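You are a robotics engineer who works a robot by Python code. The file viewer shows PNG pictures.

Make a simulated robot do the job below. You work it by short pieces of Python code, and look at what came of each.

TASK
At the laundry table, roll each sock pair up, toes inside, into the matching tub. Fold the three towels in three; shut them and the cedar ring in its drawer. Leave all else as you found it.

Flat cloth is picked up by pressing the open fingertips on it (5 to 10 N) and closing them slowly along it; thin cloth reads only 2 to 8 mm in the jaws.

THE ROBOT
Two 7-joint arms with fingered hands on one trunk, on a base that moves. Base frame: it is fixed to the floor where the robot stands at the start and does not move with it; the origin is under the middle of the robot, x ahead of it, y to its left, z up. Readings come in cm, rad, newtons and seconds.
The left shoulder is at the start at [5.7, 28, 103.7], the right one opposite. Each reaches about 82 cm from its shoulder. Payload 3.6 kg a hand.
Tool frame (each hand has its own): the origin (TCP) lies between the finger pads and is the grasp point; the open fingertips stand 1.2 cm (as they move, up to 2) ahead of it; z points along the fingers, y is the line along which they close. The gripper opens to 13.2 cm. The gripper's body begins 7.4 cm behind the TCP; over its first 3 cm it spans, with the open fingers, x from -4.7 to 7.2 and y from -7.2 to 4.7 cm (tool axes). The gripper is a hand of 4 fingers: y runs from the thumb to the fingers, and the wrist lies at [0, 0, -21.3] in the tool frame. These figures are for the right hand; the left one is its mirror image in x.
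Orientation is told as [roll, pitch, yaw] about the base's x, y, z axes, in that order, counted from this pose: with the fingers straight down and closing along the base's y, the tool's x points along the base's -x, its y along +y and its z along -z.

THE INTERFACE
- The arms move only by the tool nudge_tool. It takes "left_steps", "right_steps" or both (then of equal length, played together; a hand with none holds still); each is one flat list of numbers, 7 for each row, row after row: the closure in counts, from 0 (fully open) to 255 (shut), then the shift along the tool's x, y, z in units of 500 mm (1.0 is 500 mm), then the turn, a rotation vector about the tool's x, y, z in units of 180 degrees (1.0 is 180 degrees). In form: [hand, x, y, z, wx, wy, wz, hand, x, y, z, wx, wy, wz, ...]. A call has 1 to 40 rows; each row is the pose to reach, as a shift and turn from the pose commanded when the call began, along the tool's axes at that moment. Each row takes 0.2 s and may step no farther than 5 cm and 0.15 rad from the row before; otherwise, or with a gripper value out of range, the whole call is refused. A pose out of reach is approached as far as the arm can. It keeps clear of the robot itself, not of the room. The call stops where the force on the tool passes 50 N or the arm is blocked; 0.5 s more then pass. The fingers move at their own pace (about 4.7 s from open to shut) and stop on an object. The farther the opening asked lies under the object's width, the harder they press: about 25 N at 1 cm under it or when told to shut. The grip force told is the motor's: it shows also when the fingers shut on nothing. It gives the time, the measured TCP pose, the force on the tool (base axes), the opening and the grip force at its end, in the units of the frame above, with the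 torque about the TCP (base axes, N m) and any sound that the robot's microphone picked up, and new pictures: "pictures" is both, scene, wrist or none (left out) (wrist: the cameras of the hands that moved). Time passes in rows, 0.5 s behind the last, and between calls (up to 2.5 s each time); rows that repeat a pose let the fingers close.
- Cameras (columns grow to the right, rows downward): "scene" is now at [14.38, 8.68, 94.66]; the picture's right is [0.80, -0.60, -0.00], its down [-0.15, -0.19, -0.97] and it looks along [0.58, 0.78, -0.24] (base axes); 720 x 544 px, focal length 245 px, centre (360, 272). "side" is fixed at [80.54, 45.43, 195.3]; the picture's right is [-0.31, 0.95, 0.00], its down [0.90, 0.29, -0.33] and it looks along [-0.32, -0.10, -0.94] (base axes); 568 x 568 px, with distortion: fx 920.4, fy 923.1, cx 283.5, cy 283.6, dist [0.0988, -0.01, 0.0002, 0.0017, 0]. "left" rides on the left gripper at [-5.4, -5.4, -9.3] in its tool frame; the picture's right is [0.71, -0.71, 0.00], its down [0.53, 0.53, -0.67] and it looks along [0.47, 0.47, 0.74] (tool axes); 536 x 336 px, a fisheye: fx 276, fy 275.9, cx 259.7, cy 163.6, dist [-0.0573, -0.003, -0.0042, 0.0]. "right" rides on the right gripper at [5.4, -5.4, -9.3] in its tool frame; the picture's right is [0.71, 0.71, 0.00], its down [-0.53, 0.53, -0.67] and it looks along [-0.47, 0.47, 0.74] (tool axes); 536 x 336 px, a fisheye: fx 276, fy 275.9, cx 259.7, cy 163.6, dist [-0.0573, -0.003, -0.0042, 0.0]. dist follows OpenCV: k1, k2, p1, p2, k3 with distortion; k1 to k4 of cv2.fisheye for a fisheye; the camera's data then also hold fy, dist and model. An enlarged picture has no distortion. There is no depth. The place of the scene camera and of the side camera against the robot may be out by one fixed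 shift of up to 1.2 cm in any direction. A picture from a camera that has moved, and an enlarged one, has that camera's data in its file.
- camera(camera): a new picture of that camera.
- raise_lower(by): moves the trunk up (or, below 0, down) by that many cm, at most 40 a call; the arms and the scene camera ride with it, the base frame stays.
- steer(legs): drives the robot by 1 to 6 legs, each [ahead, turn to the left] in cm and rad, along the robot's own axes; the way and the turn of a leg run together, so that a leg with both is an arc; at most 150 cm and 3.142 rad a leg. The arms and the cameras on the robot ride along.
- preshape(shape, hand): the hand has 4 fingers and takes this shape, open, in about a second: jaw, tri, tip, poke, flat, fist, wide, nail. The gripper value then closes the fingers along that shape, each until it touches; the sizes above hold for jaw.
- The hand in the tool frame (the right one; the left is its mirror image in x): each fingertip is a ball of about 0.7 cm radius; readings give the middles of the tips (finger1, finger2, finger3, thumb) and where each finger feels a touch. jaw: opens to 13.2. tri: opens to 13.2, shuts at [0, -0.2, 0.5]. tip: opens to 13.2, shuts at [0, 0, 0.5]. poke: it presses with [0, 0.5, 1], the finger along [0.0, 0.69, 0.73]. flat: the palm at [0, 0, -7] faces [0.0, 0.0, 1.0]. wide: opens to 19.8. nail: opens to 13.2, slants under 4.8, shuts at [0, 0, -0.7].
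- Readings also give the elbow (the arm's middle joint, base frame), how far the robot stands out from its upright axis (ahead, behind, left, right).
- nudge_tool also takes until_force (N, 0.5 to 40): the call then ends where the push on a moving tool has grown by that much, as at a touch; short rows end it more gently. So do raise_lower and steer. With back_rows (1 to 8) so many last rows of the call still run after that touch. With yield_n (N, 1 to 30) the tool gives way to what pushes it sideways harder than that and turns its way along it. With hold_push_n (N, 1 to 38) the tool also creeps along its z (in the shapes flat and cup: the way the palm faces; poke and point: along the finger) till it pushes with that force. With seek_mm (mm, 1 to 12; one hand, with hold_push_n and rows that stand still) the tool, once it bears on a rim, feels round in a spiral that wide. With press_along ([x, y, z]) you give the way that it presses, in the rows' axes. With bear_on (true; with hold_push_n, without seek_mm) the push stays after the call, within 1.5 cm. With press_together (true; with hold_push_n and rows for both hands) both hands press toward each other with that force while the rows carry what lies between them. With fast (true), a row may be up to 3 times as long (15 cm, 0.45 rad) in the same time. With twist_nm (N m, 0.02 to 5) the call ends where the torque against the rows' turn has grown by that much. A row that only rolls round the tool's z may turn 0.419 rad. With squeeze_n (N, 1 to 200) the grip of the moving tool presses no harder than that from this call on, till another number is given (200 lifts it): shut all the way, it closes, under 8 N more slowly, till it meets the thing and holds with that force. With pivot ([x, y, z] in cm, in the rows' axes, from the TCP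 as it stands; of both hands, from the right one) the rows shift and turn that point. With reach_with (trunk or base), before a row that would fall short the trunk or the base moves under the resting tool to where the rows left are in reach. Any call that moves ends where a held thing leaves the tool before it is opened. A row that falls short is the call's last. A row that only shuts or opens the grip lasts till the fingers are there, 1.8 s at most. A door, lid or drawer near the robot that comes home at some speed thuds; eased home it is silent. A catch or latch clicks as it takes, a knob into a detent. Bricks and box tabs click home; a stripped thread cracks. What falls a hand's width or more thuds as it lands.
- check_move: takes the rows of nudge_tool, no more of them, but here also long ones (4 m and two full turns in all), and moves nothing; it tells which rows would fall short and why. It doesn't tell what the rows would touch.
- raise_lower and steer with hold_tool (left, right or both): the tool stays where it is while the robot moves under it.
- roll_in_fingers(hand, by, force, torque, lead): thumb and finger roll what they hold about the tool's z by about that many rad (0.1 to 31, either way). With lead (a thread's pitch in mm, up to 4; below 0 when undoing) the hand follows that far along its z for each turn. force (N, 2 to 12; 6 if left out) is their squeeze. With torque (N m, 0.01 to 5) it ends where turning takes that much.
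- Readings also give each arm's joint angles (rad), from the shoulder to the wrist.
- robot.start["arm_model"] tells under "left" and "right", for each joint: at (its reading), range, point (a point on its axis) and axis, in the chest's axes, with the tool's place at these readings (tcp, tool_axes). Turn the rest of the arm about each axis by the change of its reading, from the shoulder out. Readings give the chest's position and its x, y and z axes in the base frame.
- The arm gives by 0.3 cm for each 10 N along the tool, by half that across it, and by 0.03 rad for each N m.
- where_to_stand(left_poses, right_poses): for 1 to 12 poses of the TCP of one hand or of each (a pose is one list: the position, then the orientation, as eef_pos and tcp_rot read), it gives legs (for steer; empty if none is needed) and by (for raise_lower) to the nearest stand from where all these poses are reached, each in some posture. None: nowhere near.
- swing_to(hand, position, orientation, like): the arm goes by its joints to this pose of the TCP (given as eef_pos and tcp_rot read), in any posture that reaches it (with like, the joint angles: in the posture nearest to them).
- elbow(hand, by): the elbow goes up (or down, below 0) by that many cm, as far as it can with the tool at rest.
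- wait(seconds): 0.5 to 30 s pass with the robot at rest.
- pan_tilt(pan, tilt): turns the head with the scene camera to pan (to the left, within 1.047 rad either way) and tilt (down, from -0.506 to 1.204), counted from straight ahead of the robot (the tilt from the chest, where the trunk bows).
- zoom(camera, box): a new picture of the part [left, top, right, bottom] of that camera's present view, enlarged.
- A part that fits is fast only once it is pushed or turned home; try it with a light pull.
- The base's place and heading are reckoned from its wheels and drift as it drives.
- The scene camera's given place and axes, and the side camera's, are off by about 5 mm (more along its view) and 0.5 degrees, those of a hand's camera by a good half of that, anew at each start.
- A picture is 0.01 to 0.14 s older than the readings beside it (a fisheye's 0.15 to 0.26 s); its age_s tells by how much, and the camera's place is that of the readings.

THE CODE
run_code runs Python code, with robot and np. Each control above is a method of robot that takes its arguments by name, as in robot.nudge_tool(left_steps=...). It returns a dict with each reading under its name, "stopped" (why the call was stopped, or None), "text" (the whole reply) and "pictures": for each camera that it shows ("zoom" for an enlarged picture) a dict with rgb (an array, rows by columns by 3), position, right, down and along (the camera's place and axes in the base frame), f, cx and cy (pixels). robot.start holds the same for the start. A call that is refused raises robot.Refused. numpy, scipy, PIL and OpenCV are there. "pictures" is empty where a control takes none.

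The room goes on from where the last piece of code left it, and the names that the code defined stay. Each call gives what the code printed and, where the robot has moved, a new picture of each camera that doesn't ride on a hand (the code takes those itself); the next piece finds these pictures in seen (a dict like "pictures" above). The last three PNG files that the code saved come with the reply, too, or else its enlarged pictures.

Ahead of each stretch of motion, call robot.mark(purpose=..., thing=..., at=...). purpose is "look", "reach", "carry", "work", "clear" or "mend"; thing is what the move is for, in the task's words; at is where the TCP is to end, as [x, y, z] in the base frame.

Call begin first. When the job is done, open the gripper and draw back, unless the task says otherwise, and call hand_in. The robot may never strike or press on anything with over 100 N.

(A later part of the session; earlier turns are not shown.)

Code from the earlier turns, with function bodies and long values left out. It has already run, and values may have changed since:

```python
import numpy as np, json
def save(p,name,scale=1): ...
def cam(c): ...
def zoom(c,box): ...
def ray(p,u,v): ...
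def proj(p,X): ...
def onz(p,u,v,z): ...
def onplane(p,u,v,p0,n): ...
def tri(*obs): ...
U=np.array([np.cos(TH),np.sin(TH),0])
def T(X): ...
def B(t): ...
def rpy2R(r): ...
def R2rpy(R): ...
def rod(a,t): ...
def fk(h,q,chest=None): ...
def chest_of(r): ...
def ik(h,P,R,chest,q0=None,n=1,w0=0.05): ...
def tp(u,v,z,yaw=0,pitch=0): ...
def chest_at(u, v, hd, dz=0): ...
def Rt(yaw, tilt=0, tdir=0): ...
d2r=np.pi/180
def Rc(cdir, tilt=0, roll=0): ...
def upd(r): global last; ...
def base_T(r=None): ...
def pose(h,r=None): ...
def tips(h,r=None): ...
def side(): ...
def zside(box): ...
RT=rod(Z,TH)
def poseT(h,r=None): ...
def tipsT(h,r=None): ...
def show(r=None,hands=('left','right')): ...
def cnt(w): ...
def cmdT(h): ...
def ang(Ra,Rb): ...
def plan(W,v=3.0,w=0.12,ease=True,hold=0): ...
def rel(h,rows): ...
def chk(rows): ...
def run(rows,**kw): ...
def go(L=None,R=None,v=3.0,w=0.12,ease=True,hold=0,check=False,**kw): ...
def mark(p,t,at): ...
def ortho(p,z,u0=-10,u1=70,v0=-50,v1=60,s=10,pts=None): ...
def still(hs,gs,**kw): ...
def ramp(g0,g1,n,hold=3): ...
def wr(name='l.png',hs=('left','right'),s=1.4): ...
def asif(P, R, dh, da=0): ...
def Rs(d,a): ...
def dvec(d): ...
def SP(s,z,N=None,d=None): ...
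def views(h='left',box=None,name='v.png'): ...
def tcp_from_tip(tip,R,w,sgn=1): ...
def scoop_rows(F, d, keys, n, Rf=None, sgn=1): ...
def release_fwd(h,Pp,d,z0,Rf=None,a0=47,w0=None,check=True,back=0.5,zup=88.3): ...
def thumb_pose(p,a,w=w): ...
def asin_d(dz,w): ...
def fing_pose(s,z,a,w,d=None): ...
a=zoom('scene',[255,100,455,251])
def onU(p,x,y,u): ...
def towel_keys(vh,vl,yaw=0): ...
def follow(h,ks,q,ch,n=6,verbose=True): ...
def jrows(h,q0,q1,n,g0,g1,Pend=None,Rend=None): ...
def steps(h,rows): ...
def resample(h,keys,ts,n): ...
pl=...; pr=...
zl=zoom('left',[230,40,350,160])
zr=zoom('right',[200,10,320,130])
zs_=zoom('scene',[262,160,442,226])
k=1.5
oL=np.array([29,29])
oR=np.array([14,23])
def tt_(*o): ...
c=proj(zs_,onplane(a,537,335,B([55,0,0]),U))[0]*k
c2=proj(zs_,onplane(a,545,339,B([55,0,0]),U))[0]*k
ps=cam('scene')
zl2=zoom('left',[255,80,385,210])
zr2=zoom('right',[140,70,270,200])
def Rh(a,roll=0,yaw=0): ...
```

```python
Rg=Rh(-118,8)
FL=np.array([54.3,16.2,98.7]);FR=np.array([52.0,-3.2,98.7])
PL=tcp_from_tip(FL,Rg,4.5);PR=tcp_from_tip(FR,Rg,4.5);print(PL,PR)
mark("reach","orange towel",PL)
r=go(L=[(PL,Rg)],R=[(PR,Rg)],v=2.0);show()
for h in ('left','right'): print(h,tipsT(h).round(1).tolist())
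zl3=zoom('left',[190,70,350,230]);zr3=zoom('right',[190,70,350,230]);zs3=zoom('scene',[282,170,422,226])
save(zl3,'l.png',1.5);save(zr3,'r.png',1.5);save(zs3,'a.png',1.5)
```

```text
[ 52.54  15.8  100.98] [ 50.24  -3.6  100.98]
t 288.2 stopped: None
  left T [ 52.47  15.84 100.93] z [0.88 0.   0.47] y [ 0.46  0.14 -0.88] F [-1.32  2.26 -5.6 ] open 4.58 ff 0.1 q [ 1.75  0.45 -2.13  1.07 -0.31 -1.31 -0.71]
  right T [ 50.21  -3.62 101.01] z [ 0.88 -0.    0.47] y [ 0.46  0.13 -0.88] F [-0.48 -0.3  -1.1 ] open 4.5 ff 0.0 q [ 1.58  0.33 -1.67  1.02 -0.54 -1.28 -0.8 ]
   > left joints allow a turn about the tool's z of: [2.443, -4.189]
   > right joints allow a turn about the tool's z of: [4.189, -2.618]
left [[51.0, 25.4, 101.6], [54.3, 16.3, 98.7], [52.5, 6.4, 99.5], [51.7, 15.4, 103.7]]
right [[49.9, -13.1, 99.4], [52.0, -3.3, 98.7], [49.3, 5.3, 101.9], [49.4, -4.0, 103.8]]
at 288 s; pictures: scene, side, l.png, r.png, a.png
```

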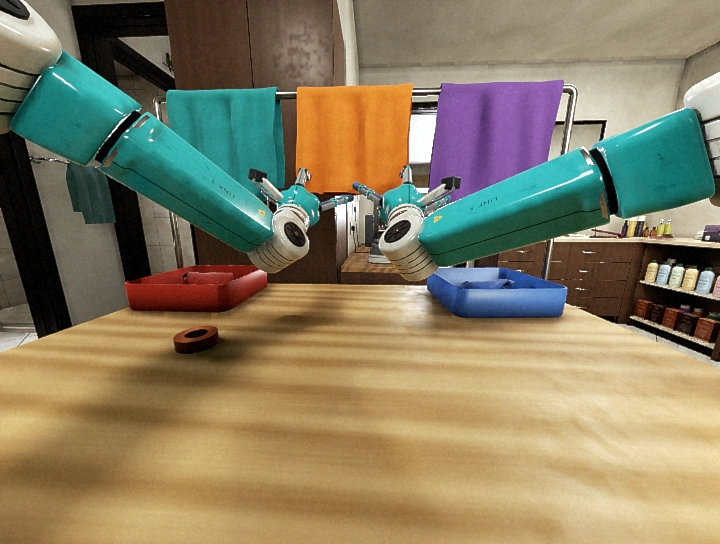

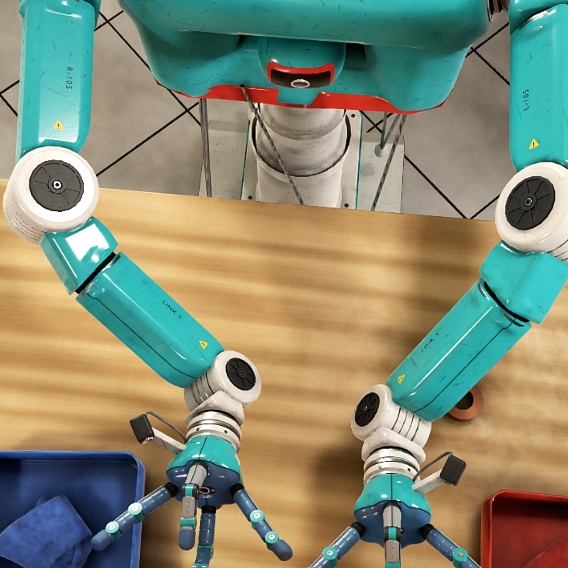

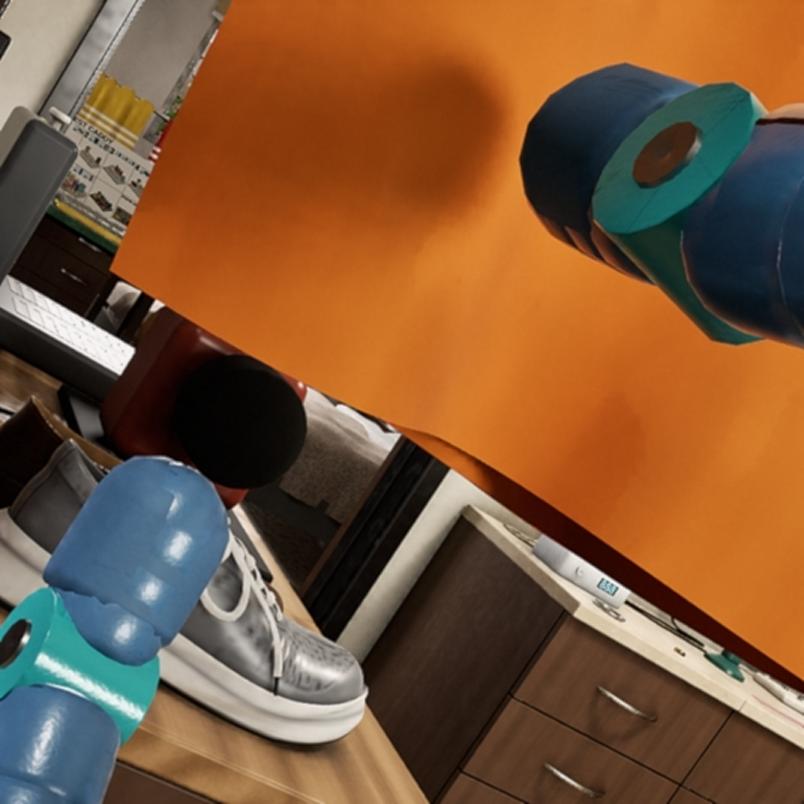

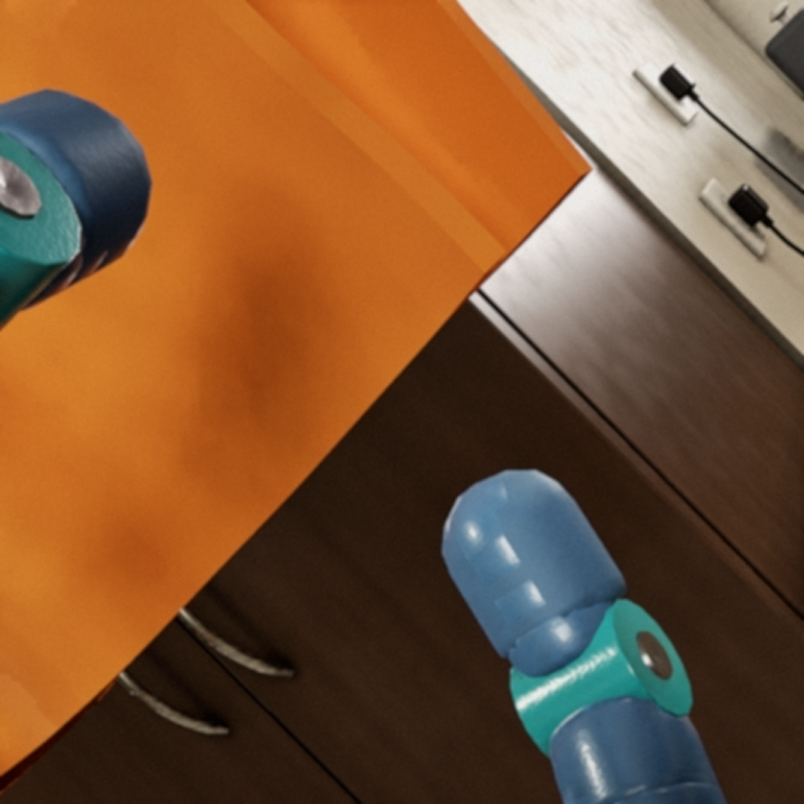

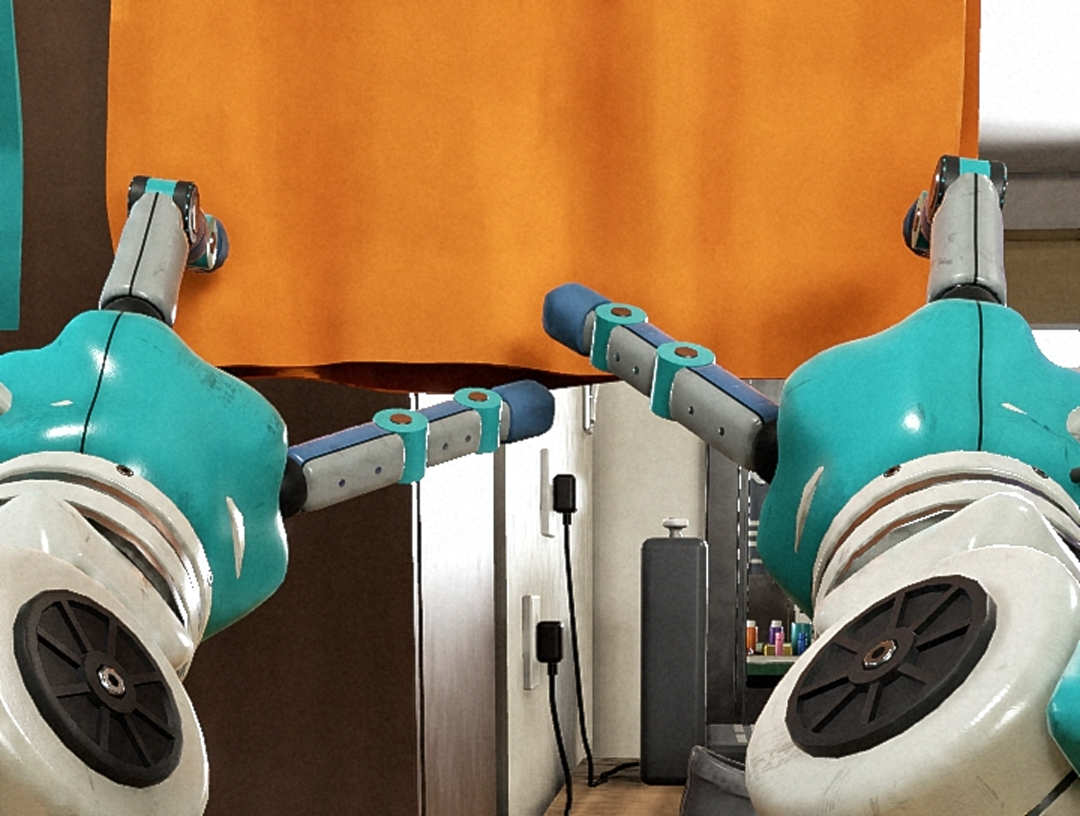

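```python
print('front left ',tt_((zl,184/k,359/k),(zl3,110/k,270/k)),tt_((zl,184/k,359/k),(zl3,110/k,270/k),(zs_,(224+oL[0])/k,(414+oL[1])/k)))
print('front right',tt_((zr,440/k,503/k),(zr3,488/k,274/k)),tt_((zr,440/k,503/k),(zr3,488/k,274/k),(zs_,(c[0]+oR[0])/k,(c[1]+oR[1])/k)))
print('rear right',tt_((zr,532/k,424/k),(zr3,588/k,170/k)),tt_((zr,532/k,424/k),(zr3,588/k,170/k),(zs_,(c2[0]+oR[0])/k,(c2[1]+oR[1])/k)))
print('tips in pic',(proj(zl3,np.array(tips('left')))*k).round(0).tolist(),(proj(zr3,np.array(tips('right')))*k).round(0).tolist())
for u_ in (52,53,54,55): print(u_,onU(zr3,488/k,274/k,u_).round(1),onU(zl3,110/k,270/k,u_).round(1))
```

```text
front left  (array([ 54. ,  18.1, 100.8]), array([0.04, 0.04])) (array([ 53.9,  18.2, 100.7]), array([0.11, 0.17, 0.27]))
front right (array([ 53.2,  -4.5, 101.1]), array([0., 0.])) (array([ 51.6,  -5.1, 100.8]), array([0.2 , 0.21, 0.38]))
rear right (array([ 56.4,  -5.2, 101.2]), array([0.01, 0.01])) (array([ 53.9,  -5.8, 100.9]), array([0.23, 0.25, 0.45]))
tips in pic [[-955.0, -469.0], [155.0, 530.0], [881.0, 869.0], [585.0, 198.0]] [[1627.0, -451.0], [534.0, 535.0], [-161.0, 836.0], [109.0, 193.0]]
52 [ 52.   -5.  101.1] [ 52.   18.5 101. ]
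53 [ 53.   -4.6 101.1] [ 53.   18.4 100.9]
54 [ 54.   -4.2 101.1] [ 54.   18.2 100.9]
55 [ 55.   -3.8 101.1] [ 55.   18.  100.8]
at 288 s; pictures: none, as the robot has not moved
```

```python
pl3=cam('left');pr3=cam('right')
print(proj(pl3,np.array([B([52,-5,101]),B([53.5,-4.5,101])])),proj(pr3,np.array([B([54,18.1,100.8])])))
save(pl3,'l.png',2);save(pr3,'r.png',2)
tl_=np.array(tips('left'))[3];tr_=np.array(tips('right'))[3]
for u_ in (53.2,53.6,54):
    S_=B(onU(zl3,440/k,135/k,u_));dl=S_-tl_;dl/=np.linalg.norm(dl)
    d_=ray(zr3,270/k,285/k);o_=zr3['position']
    s_=np.linalg.lstsq(np.c_[d_,-dl],tr_-o_,rcond=None)[0];print(u_,(RT.T@dl).round(2),T(o_+s_[0]*d_).round(1),T(tr_+s_[1]*dl).round(1))
print((proj(zs3,np.array(tips('left')))*k).round(0).tolist(),(proj(zs3,np.array(tips('right')))*k).round(0).tolist())
```

```text
[[438.57 259.12]
 [427.35 250.47]] [[153.54 265.03]]
53.2 [ 0.86  0.5  -0.04] [ 56.8  -0.5 103.4] [ 56.4   0.  103.5]
53.6 [ 0.93  0.36 -0.  ] [ 56.3  -0.8 103.3] [ 56.5  -1.3 103.8]
54 [0.97 0.25 0.02] [ 53.1  -2.5 102.8] [ 53.2  -3.  103.9]
[[-104.0, 363.0], [242.0, 475.0], [557.0, 441.0], [242.0, 287.0]] [[1262.0, 434.0], [891.0, 465.0], [588.0, 341.0], [935.0, 262.0]]
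at 288 s; pictures: l.png, r.png
```

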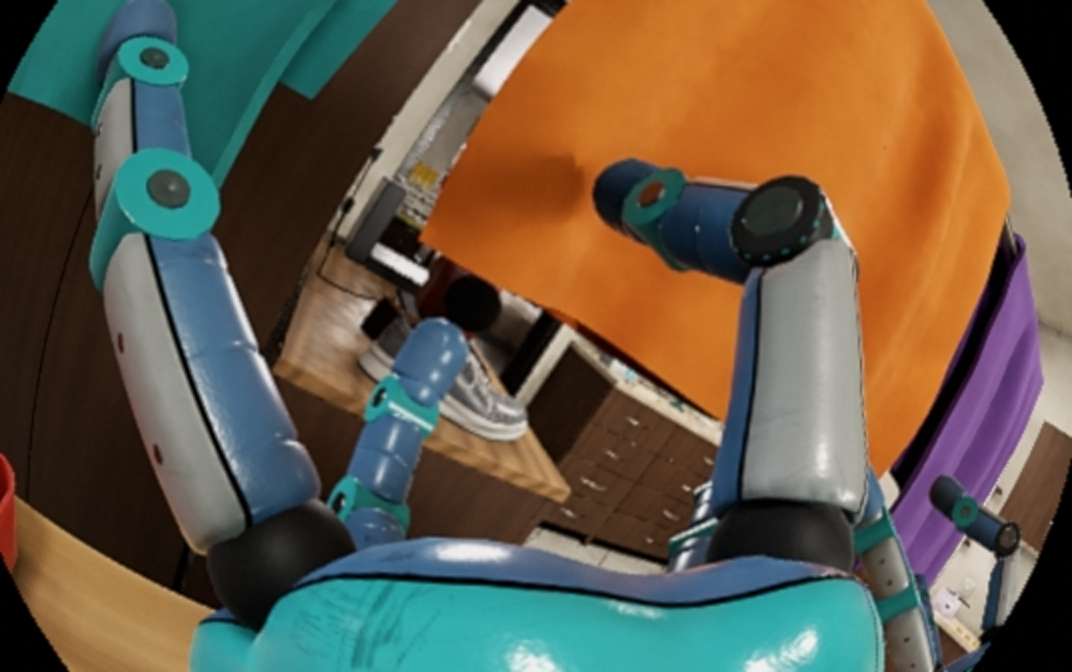

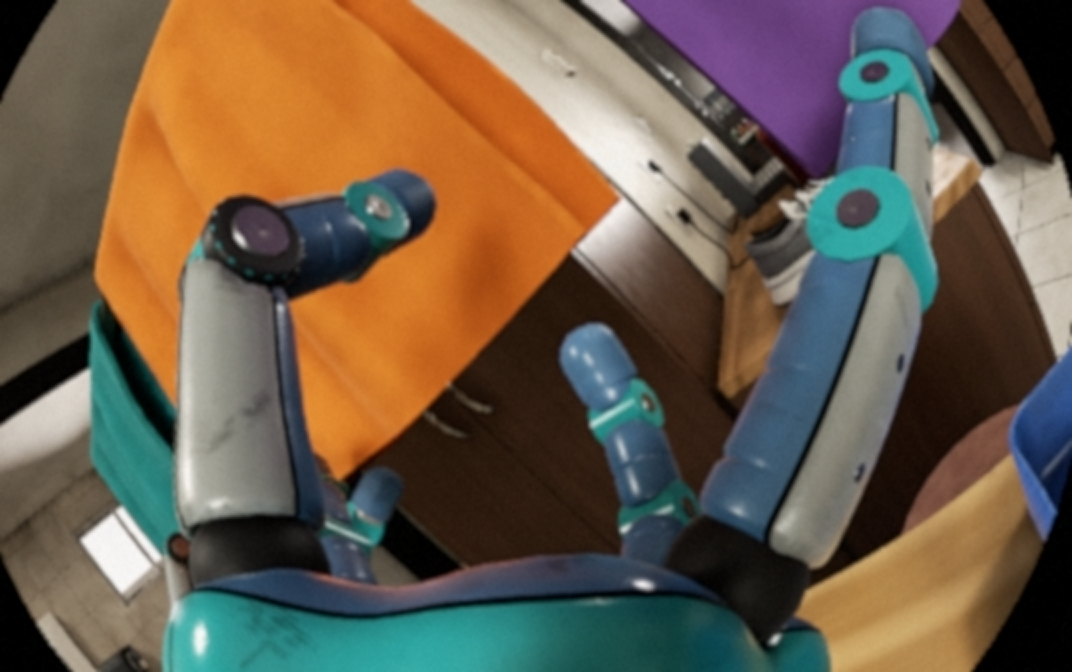

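```python
def tp_(F,w=4.5,R=None): return tcp_from_tip(np.array(F,float),Rg if R is None else R,w)
mark("reach","orange towel",tp_([54.7,16.2,102.8]))
r=go(L=[(tp_([54.8,16.2,99.2]),Rg),(tp_([54.8,16.2,101]),),(tp_([54.6,16.2,102.8]),)],R=[(tp_([54.1,-2.8,99.4]),Rg),(tp_([54.2,-2.8,101.2]),),(tp_([54.0,-2.8,103.0]),)],v=0.9);show()
zl3=zoom('left',[150,50,370,270]);zr3=zoom('right',[170,50,390,270]);zs3=zoom('scene',[282,160,422,226])
save(zl3,'l.png',1.5);save(zr3,'r.png',1.5);save(zs3,'a.png',1.5)
```

```text
t 290.2 stopped: None
  left T [ 52.79  15.82 105.  ] z [0.88 0.   0.47] y [ 0.46  0.14 -0.88] F [-1.2   1.92 -6.2 ] open 4.58 ff 0.0 q [ 1.82  0.49 -2.1   1.11 -0.29 -1.26 -0.75]
  right T [ 52.29  -3.21 105.3 ] z [0.88 0.   0.47] y [ 0.47  0.14 -0.87] F [-0.55 -0.18 -1.1 ] open 4.5 ff 0.0 q [ 1.66  0.31 -1.67  0.92 -0.48 -1.18 -0.8 ]
   > left joints allow a turn about the tool's z of: [2.443, -4.363]
   > right joints allow a turn about the tool's z of: [4.189, -2.618]
at 291 s; pictures: scene, side, l.png, r.png, a.png
```

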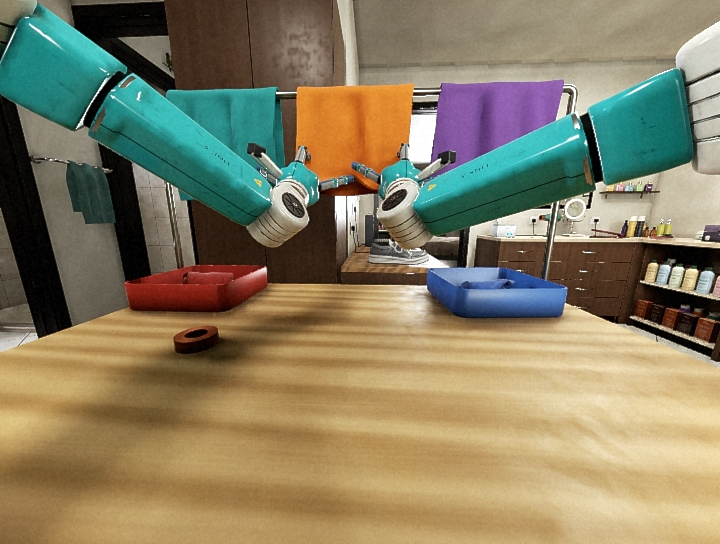

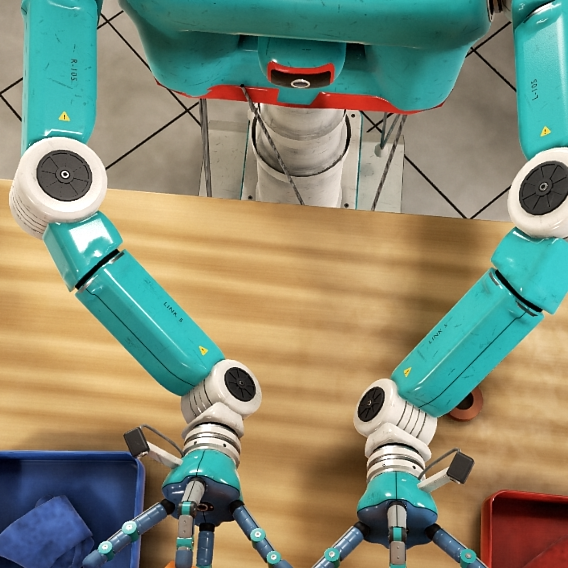

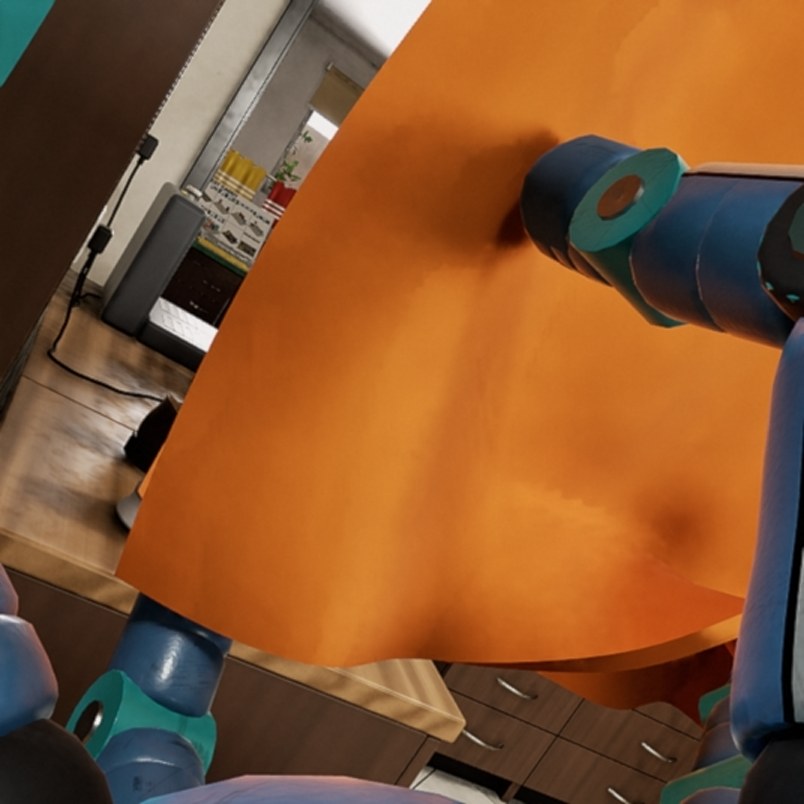

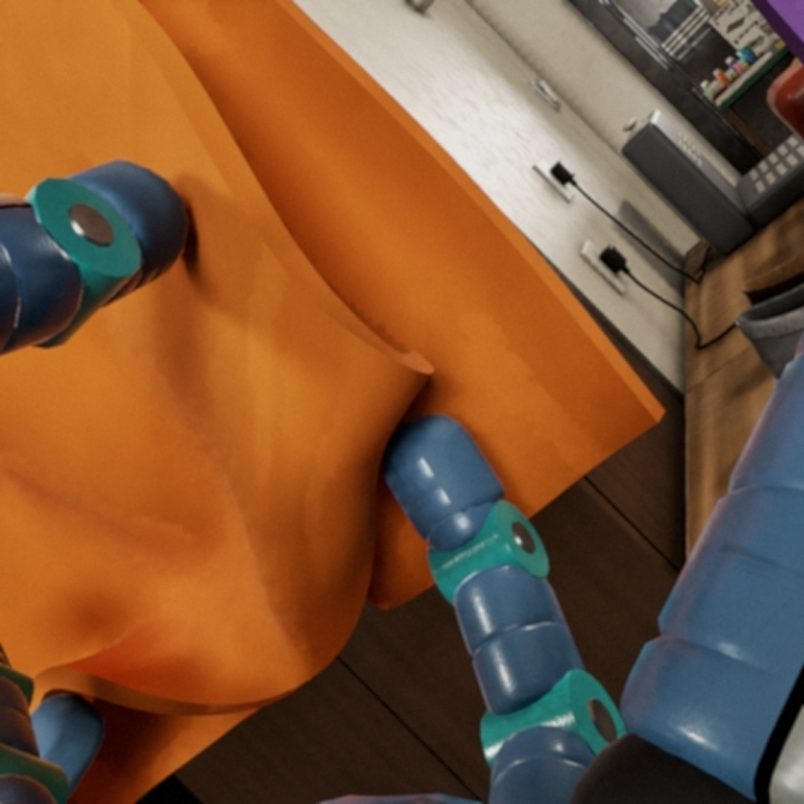

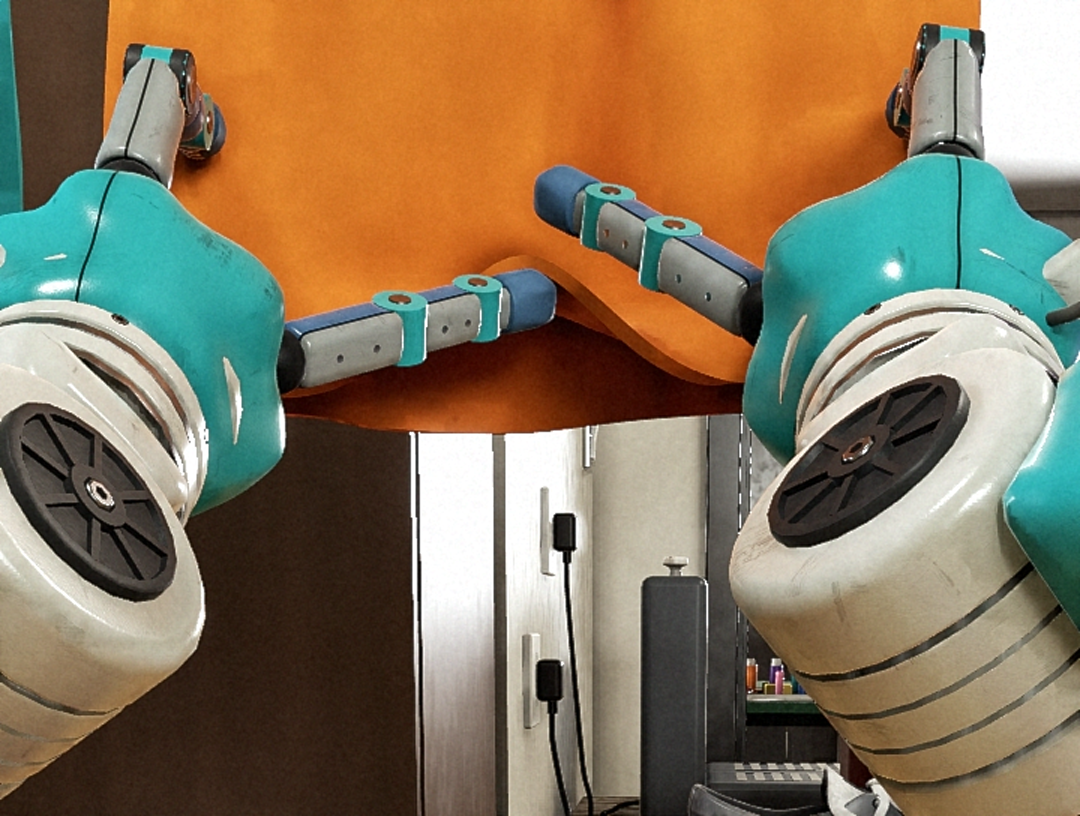

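```python
mark("reach","orange towel",tp_([54.6,16.2,102.8],0.4))
n=11;ws=np.r_[np.linspace(4.5,0.3,9)[1:],0,0,0]
rl=[(tp_([54.6,16.2,102.8],max(w_,0.4)),Rg,cnt(w_)) for w_ in ws]
rr=resample('right',[(tp_([53.6,-2.5,99.3]),Rg,cnt(4.5))],[1],7);rr+=[rr[-1]]*4
r=run({'left':rl,'right':rr},squeeze_n=8);show()
zl3=zoom('left',[150,50,370,270]);zr3=zoom('right',[170,50,390,270]);zs3=zoom('scene',[282,160,422,226])
save(zl3,'l.png',1.5);save(zr3,'r.png',1.5);save(zs3,'a.png',1.5)
```

```text
t 294.1 stopped: None
  left T [ 53.8   16.15 103.13] z [ 0.88 -0.    0.47] y [ 0.46  0.14 -0.88] F [-1.25  2.14 -5.6 ] open 0.56 ff 7.9 q [ 1.77  0.46 -2.11  1.02 -0.32 -1.23 -0.73]
  right T [ 51.84  -2.89 101.58] z [ 0.88 -0.    0.47] y [ 0.47  0.14 -0.87] F [-0.38 -0.32 -0.9 ] open 4.5 ff 0.0 q [ 1.6   0.27 -1.68  0.87 -0.53 -1.21 -0.75]
   > left joints allow a turn about the tool's z of: [2.443, -4.189]
   > right joints allow a turn about the tool's z of: [4.014, -2.618]
at 295 s; pictures: scene, side, l.png, r.png, a.png
```

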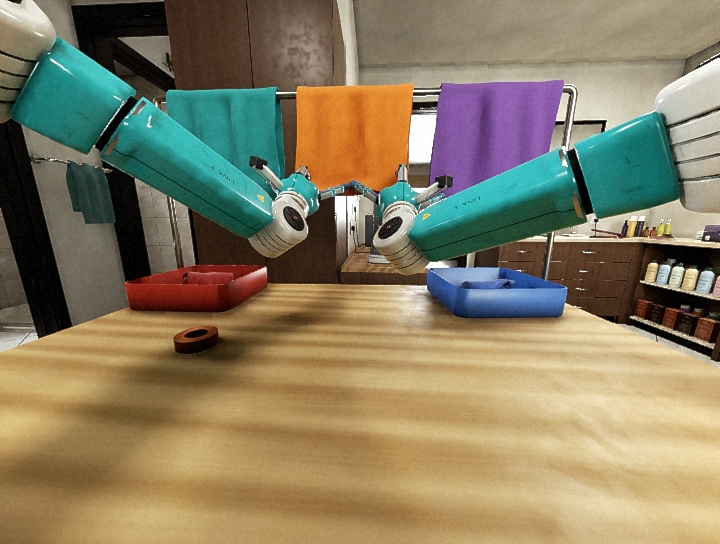

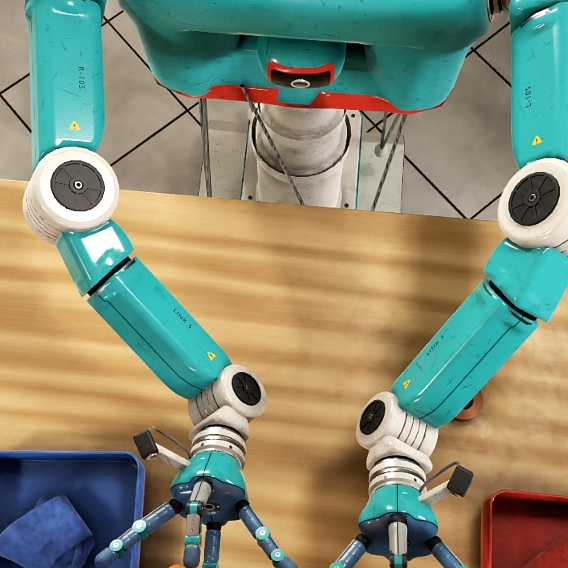

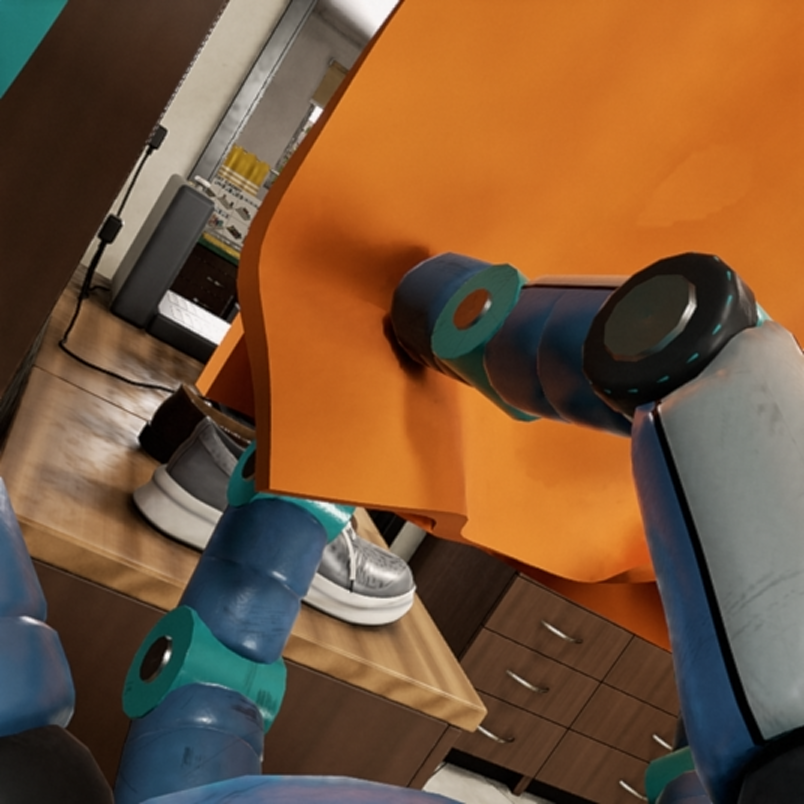

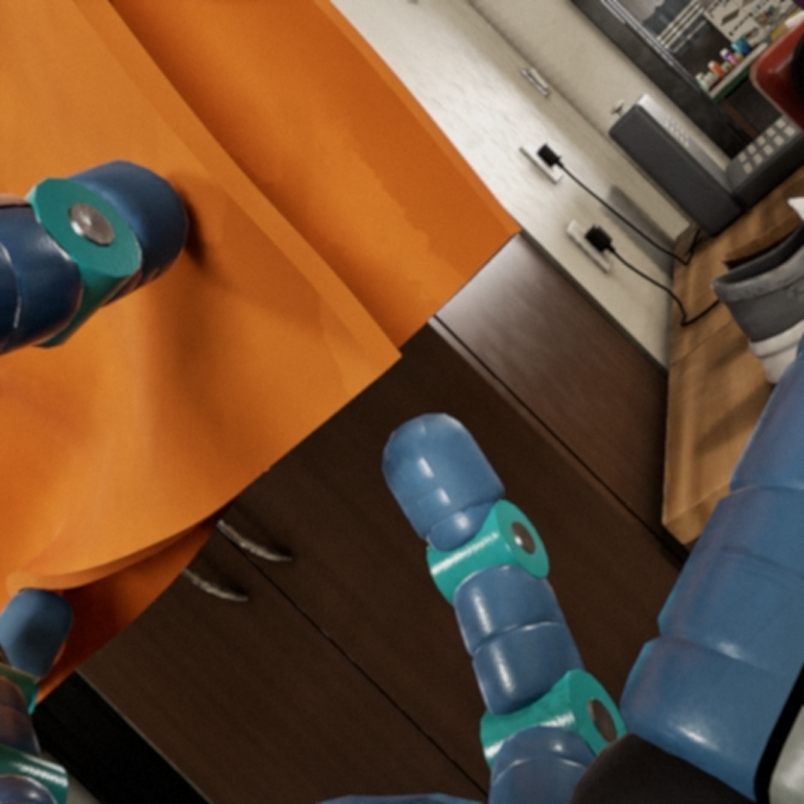

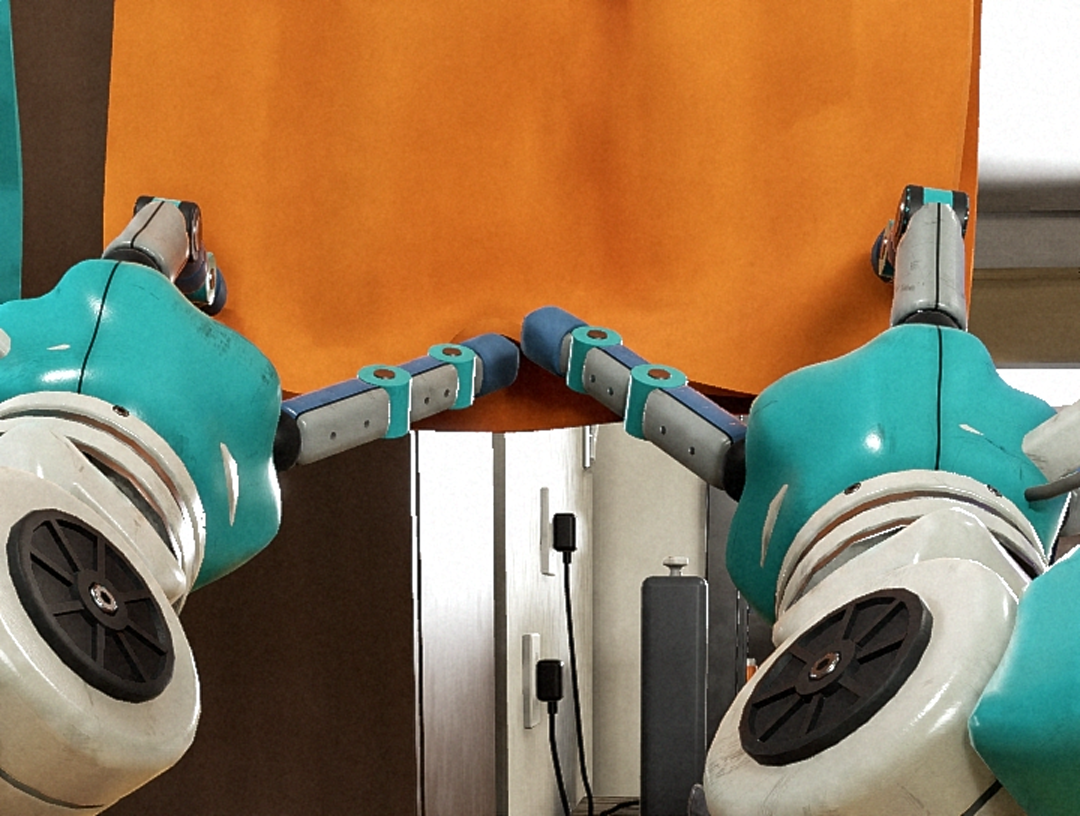

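```python
print('rear right',tt_((zr,532/k,424/k),(zr3,517/k,231/k)))
for u_ in (53,54,55): print(u_,onU(zr3,400/k,355/k,u_).round(1))
Rg2=Rh(-125,8);RgL=Rh(-118,15)
PLh=np.array([52.8,16.1,102.9])
mark("reach","orange towel",tp_([55,-2.2,101],6.5,Rg2))
r=go(L=[(PLh,RgL),(PLh,),(PLh,)],R=[(tp_([54.4,-2.4,99.3],6.3,Rg2),Rg2,cnt(6.3)),(tp_([55.1,-2.2,99.8],6.5,Rg2),Rg2,cnt(6.5)),(tp_([55.1,-2.2,101.6],6.5,Rg2),)],v=0.8,w=0.05);show()
for h in ('left','right'): print(h,tipsT(h).round(1).tolist())
zr4=zoom('right',[170,50,390,270]);zs3=zoom('scene',[282,160,422,226])
save(zr4,'r.png',1.5);save(zs3,'a.png',1.5)
```

```text
rear right (array([ 54. ,  -5.8, 101. ]), array([0.04, 0.04]))
53 [ 53.   -3.5 101. ]
54 [ 54.   -3.1 100.9]
55 [ 55.   -2.6 100.9]
t 296.7 stopped: None
  left T [ 52.69  16.11 102.79] z [ 0.88 -0.    0.47] y [ 0.46  0.25 -0.85] F [-1.25  2.14 -5.9 ] open 0.56 ff 7.9 q [ 1.81  0.46 -2.18  1.09 -0.27 -1.3  -0.81]
  right T [ 52.48  -2.76 104.44] z [0.82 0.   0.57] y [ 0.57  0.14 -0.81] F [-0.58 -0.28 -1.4 ] open 6.42 ff 0.0 q [ 1.61  0.19 -1.7   0.68 -0.63 -1.19 -0.65]
   > left joints allow a turn about the tool's z of: [2.269, -4.363]
   > right joints allow a turn about the tool's z of: [3.84, -2.618]
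left [[52.2, 23.5, 104.8], [53.4, 16.3, 102.3], [53.7, 7.9, 100.9], [52.7, 16.0, 103.5]]
right [[52.5, -12.3, 102.8], [55.1, -2.2, 101.6], [51.5, 6.2, 105.2], [50.7, -3.2, 107.9]]
at 297 s; pictures: scene, side, r.png, a.png
```

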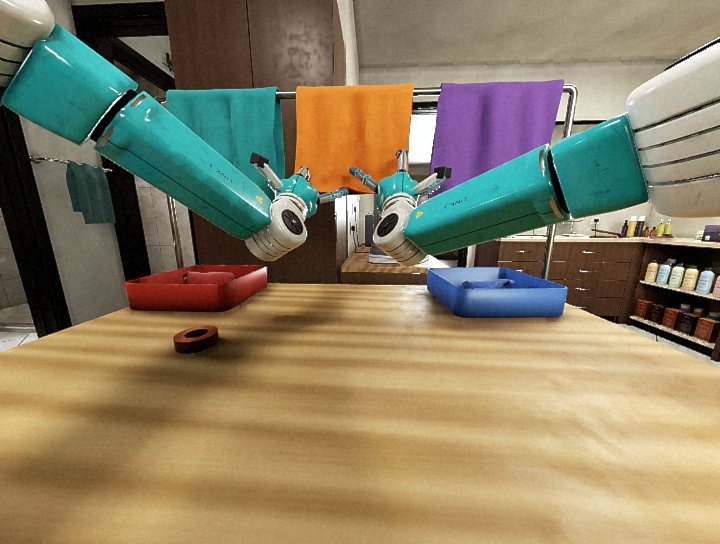

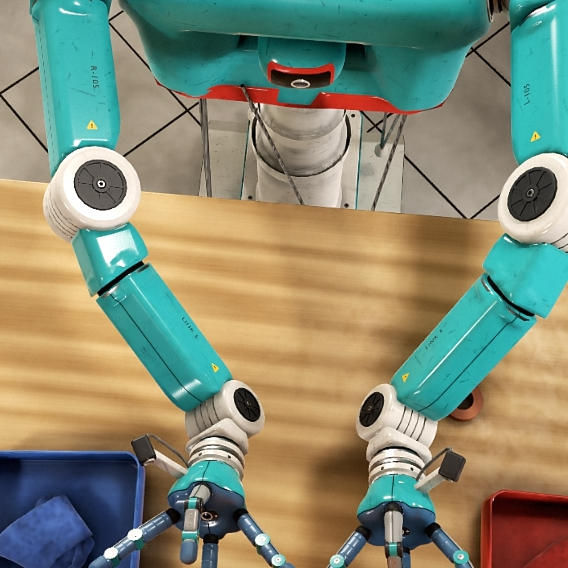

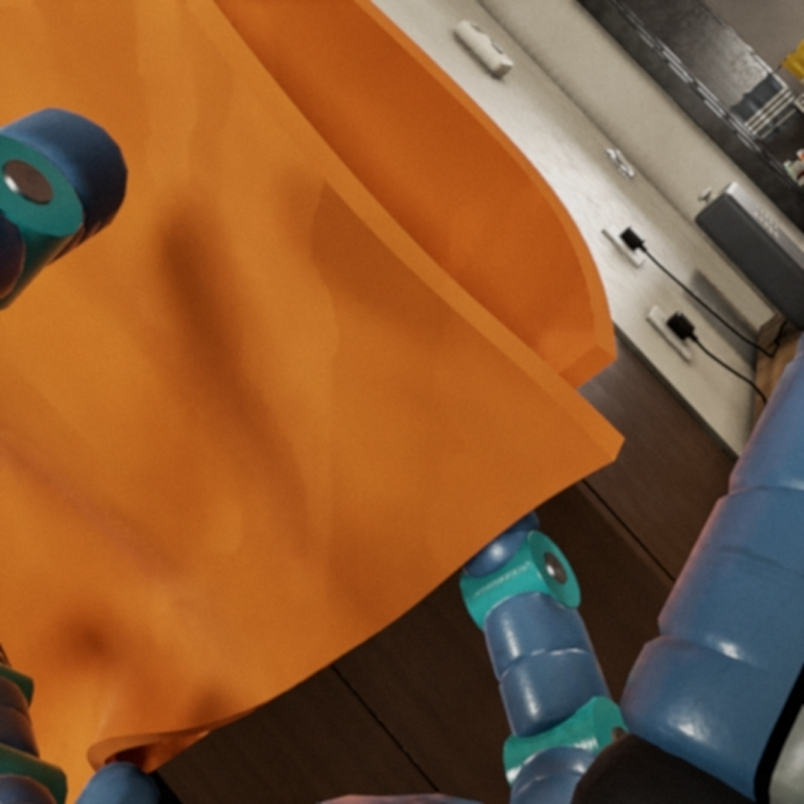

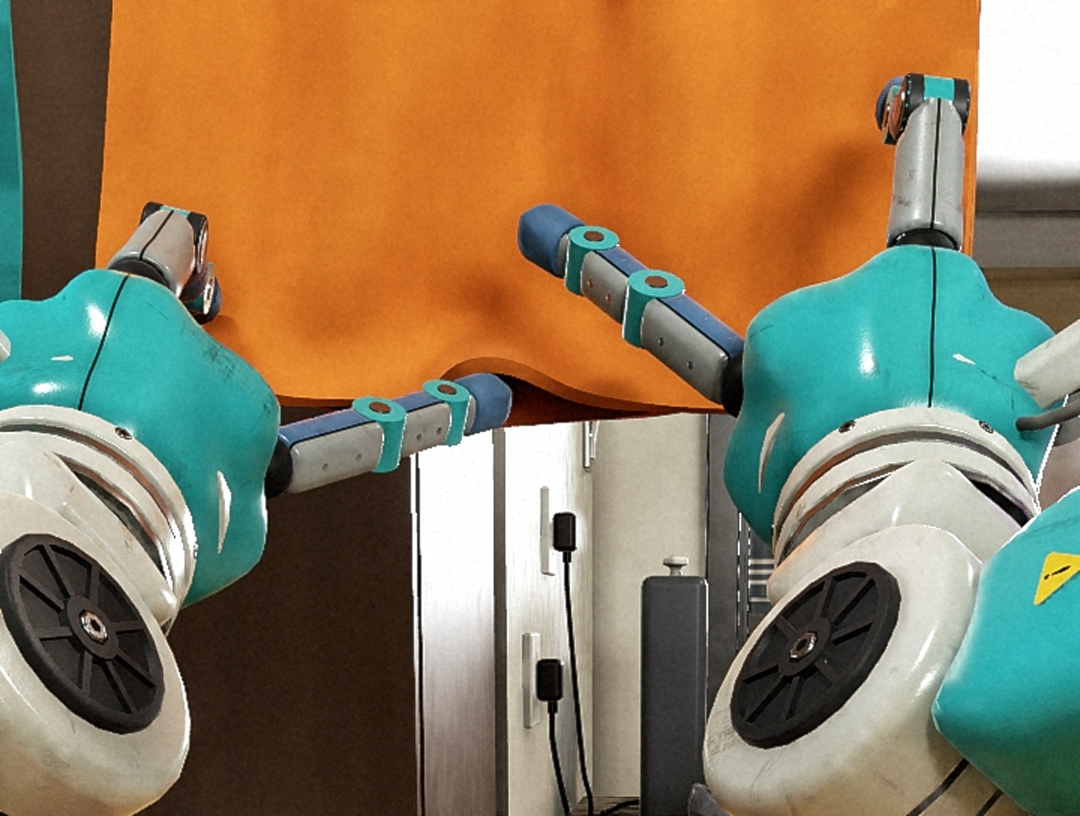

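```python
print((proj(zr4,np.array([B([54,-5.8,101]),B([52,-5,101])]))*k).round(0),(proj(zr4,np.array(tips('right')))*k).round(0).tolist())
for u_ in (51,52,53,54,55,56): print(u_,onU(zr4,617/k,455/k,u_).round(1),onU(zr4,612/k,358/k,u_).round(1))
z_=zoom('left',[330,150,530,336]);save(z_,'l.png',1.5)
save(cam('right'),'r.png',2)
```

```text
[[675. 405.]
 [602. 492.]] [[1176.0, -201.0], [479.0, 490.0], [-20.0, 658.0], [94.0, 187.0]]
51 [ 51.   -5.8 101.4] [ 51.   -6.4 102.2]
52 [ 52.   -5.4 101.3] [ 52.   -6.2 102.2]
53 [ 53.   -5.1 101.1] [ 53.   -5.9 102.1]
54 [ 54.   -4.7 100.9] [ 54.   -5.6 102. ]
55 [ 55.   -4.4 100.7] [ 55.   -5.3 101.9]
56 [ 56.   -4.  100.6] [ 56.   -5.  101.8]
at 297 s; pictures: l.png, r.png
```

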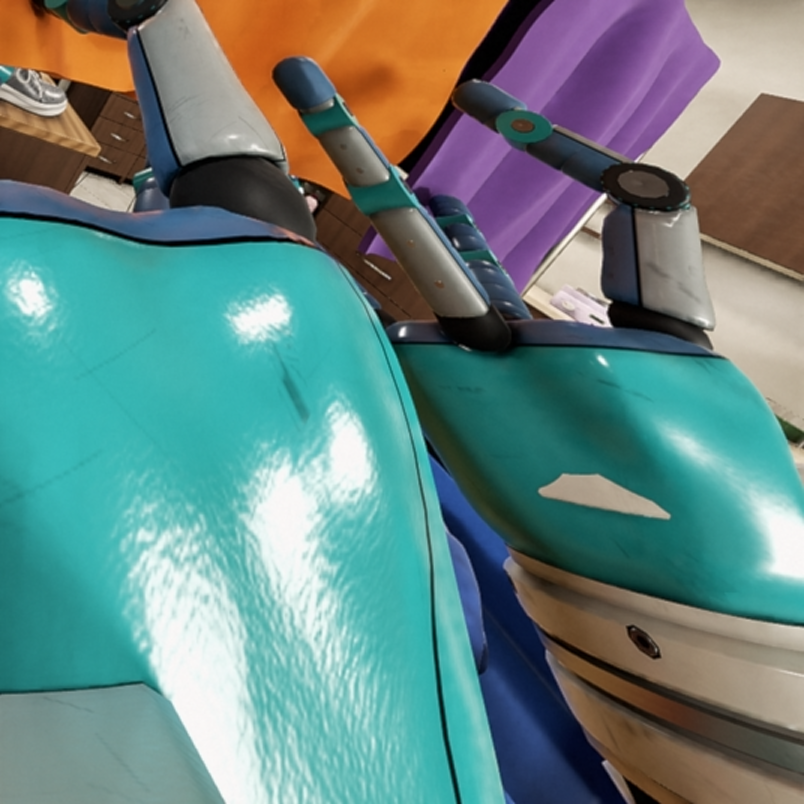

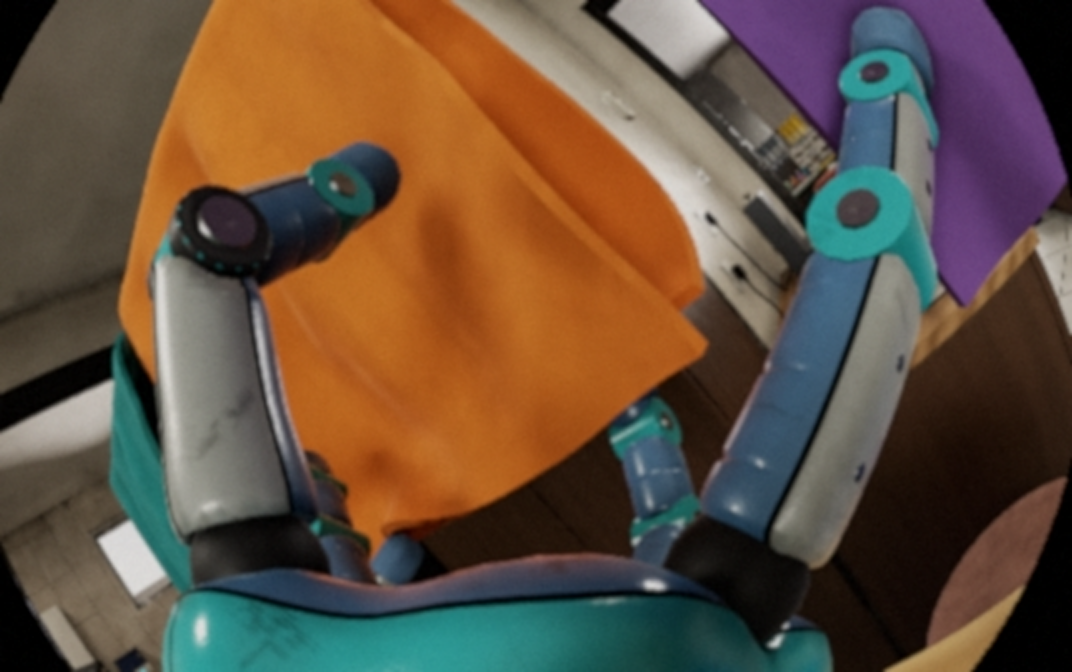

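```python
mark("reach","orange towel",tp_([52.3,-2.6,102.8],6.5,Rg2))
PLh=np.array([51.7,16.1,102.9])
r=go(L=[(PLh+[0.4,0,0],RgL),(PLh,),(PLh,)],R=[(tp_([53.6,-2.5,101.2],6.5,Rg2),Rg2),(tp_([52.6,-2.6,101.7],6.5,Rg2),),(tp_([52.2,-2.6,102.8],6.5,Rg2),)],v=0.7,w=0.05);show()
zr4=zoom('right',[170,50,390,270]);zs3=zoom('scene',[282,160,422,226])
save(zr4,'r.png',1.5);save(zs3,'a.png',1.5)
print((proj(zr4,np.array([B([54,-5.8,101]),B([52,-5,101])]))*k).round(0))
```

```text
t 298.9 stopped: None
  left T [ 51.57  16.07 102.81] z [0.89 0.   0.46] y [ 0.45  0.26 -0.85] F [-1.39  1.97 -5.7 ] open 0.56 ff 7.9 q [ 1.83  0.48 -2.17  1.18 -0.26 -1.34 -0.85]
  right T [ 49.64  -3.14 105.69] z [0.82 0.   0.57] y [ 0.57  0.14 -0.81] F [-0.58 -0.28 -1.3 ] open 6.42 ff 0.0 q [ 1.65  0.33 -1.7   0.99 -0.58 -1.32 -0.76]
   > left joints allow a turn about the tool's z of: [2.269, -4.538]
   > right joints allow a turn about the tool's z of: [4.014, -2.618]
[[726. 426.]
 [672. 498.]]
at 299 s; pictures: scene, side, r.png, a.png
```

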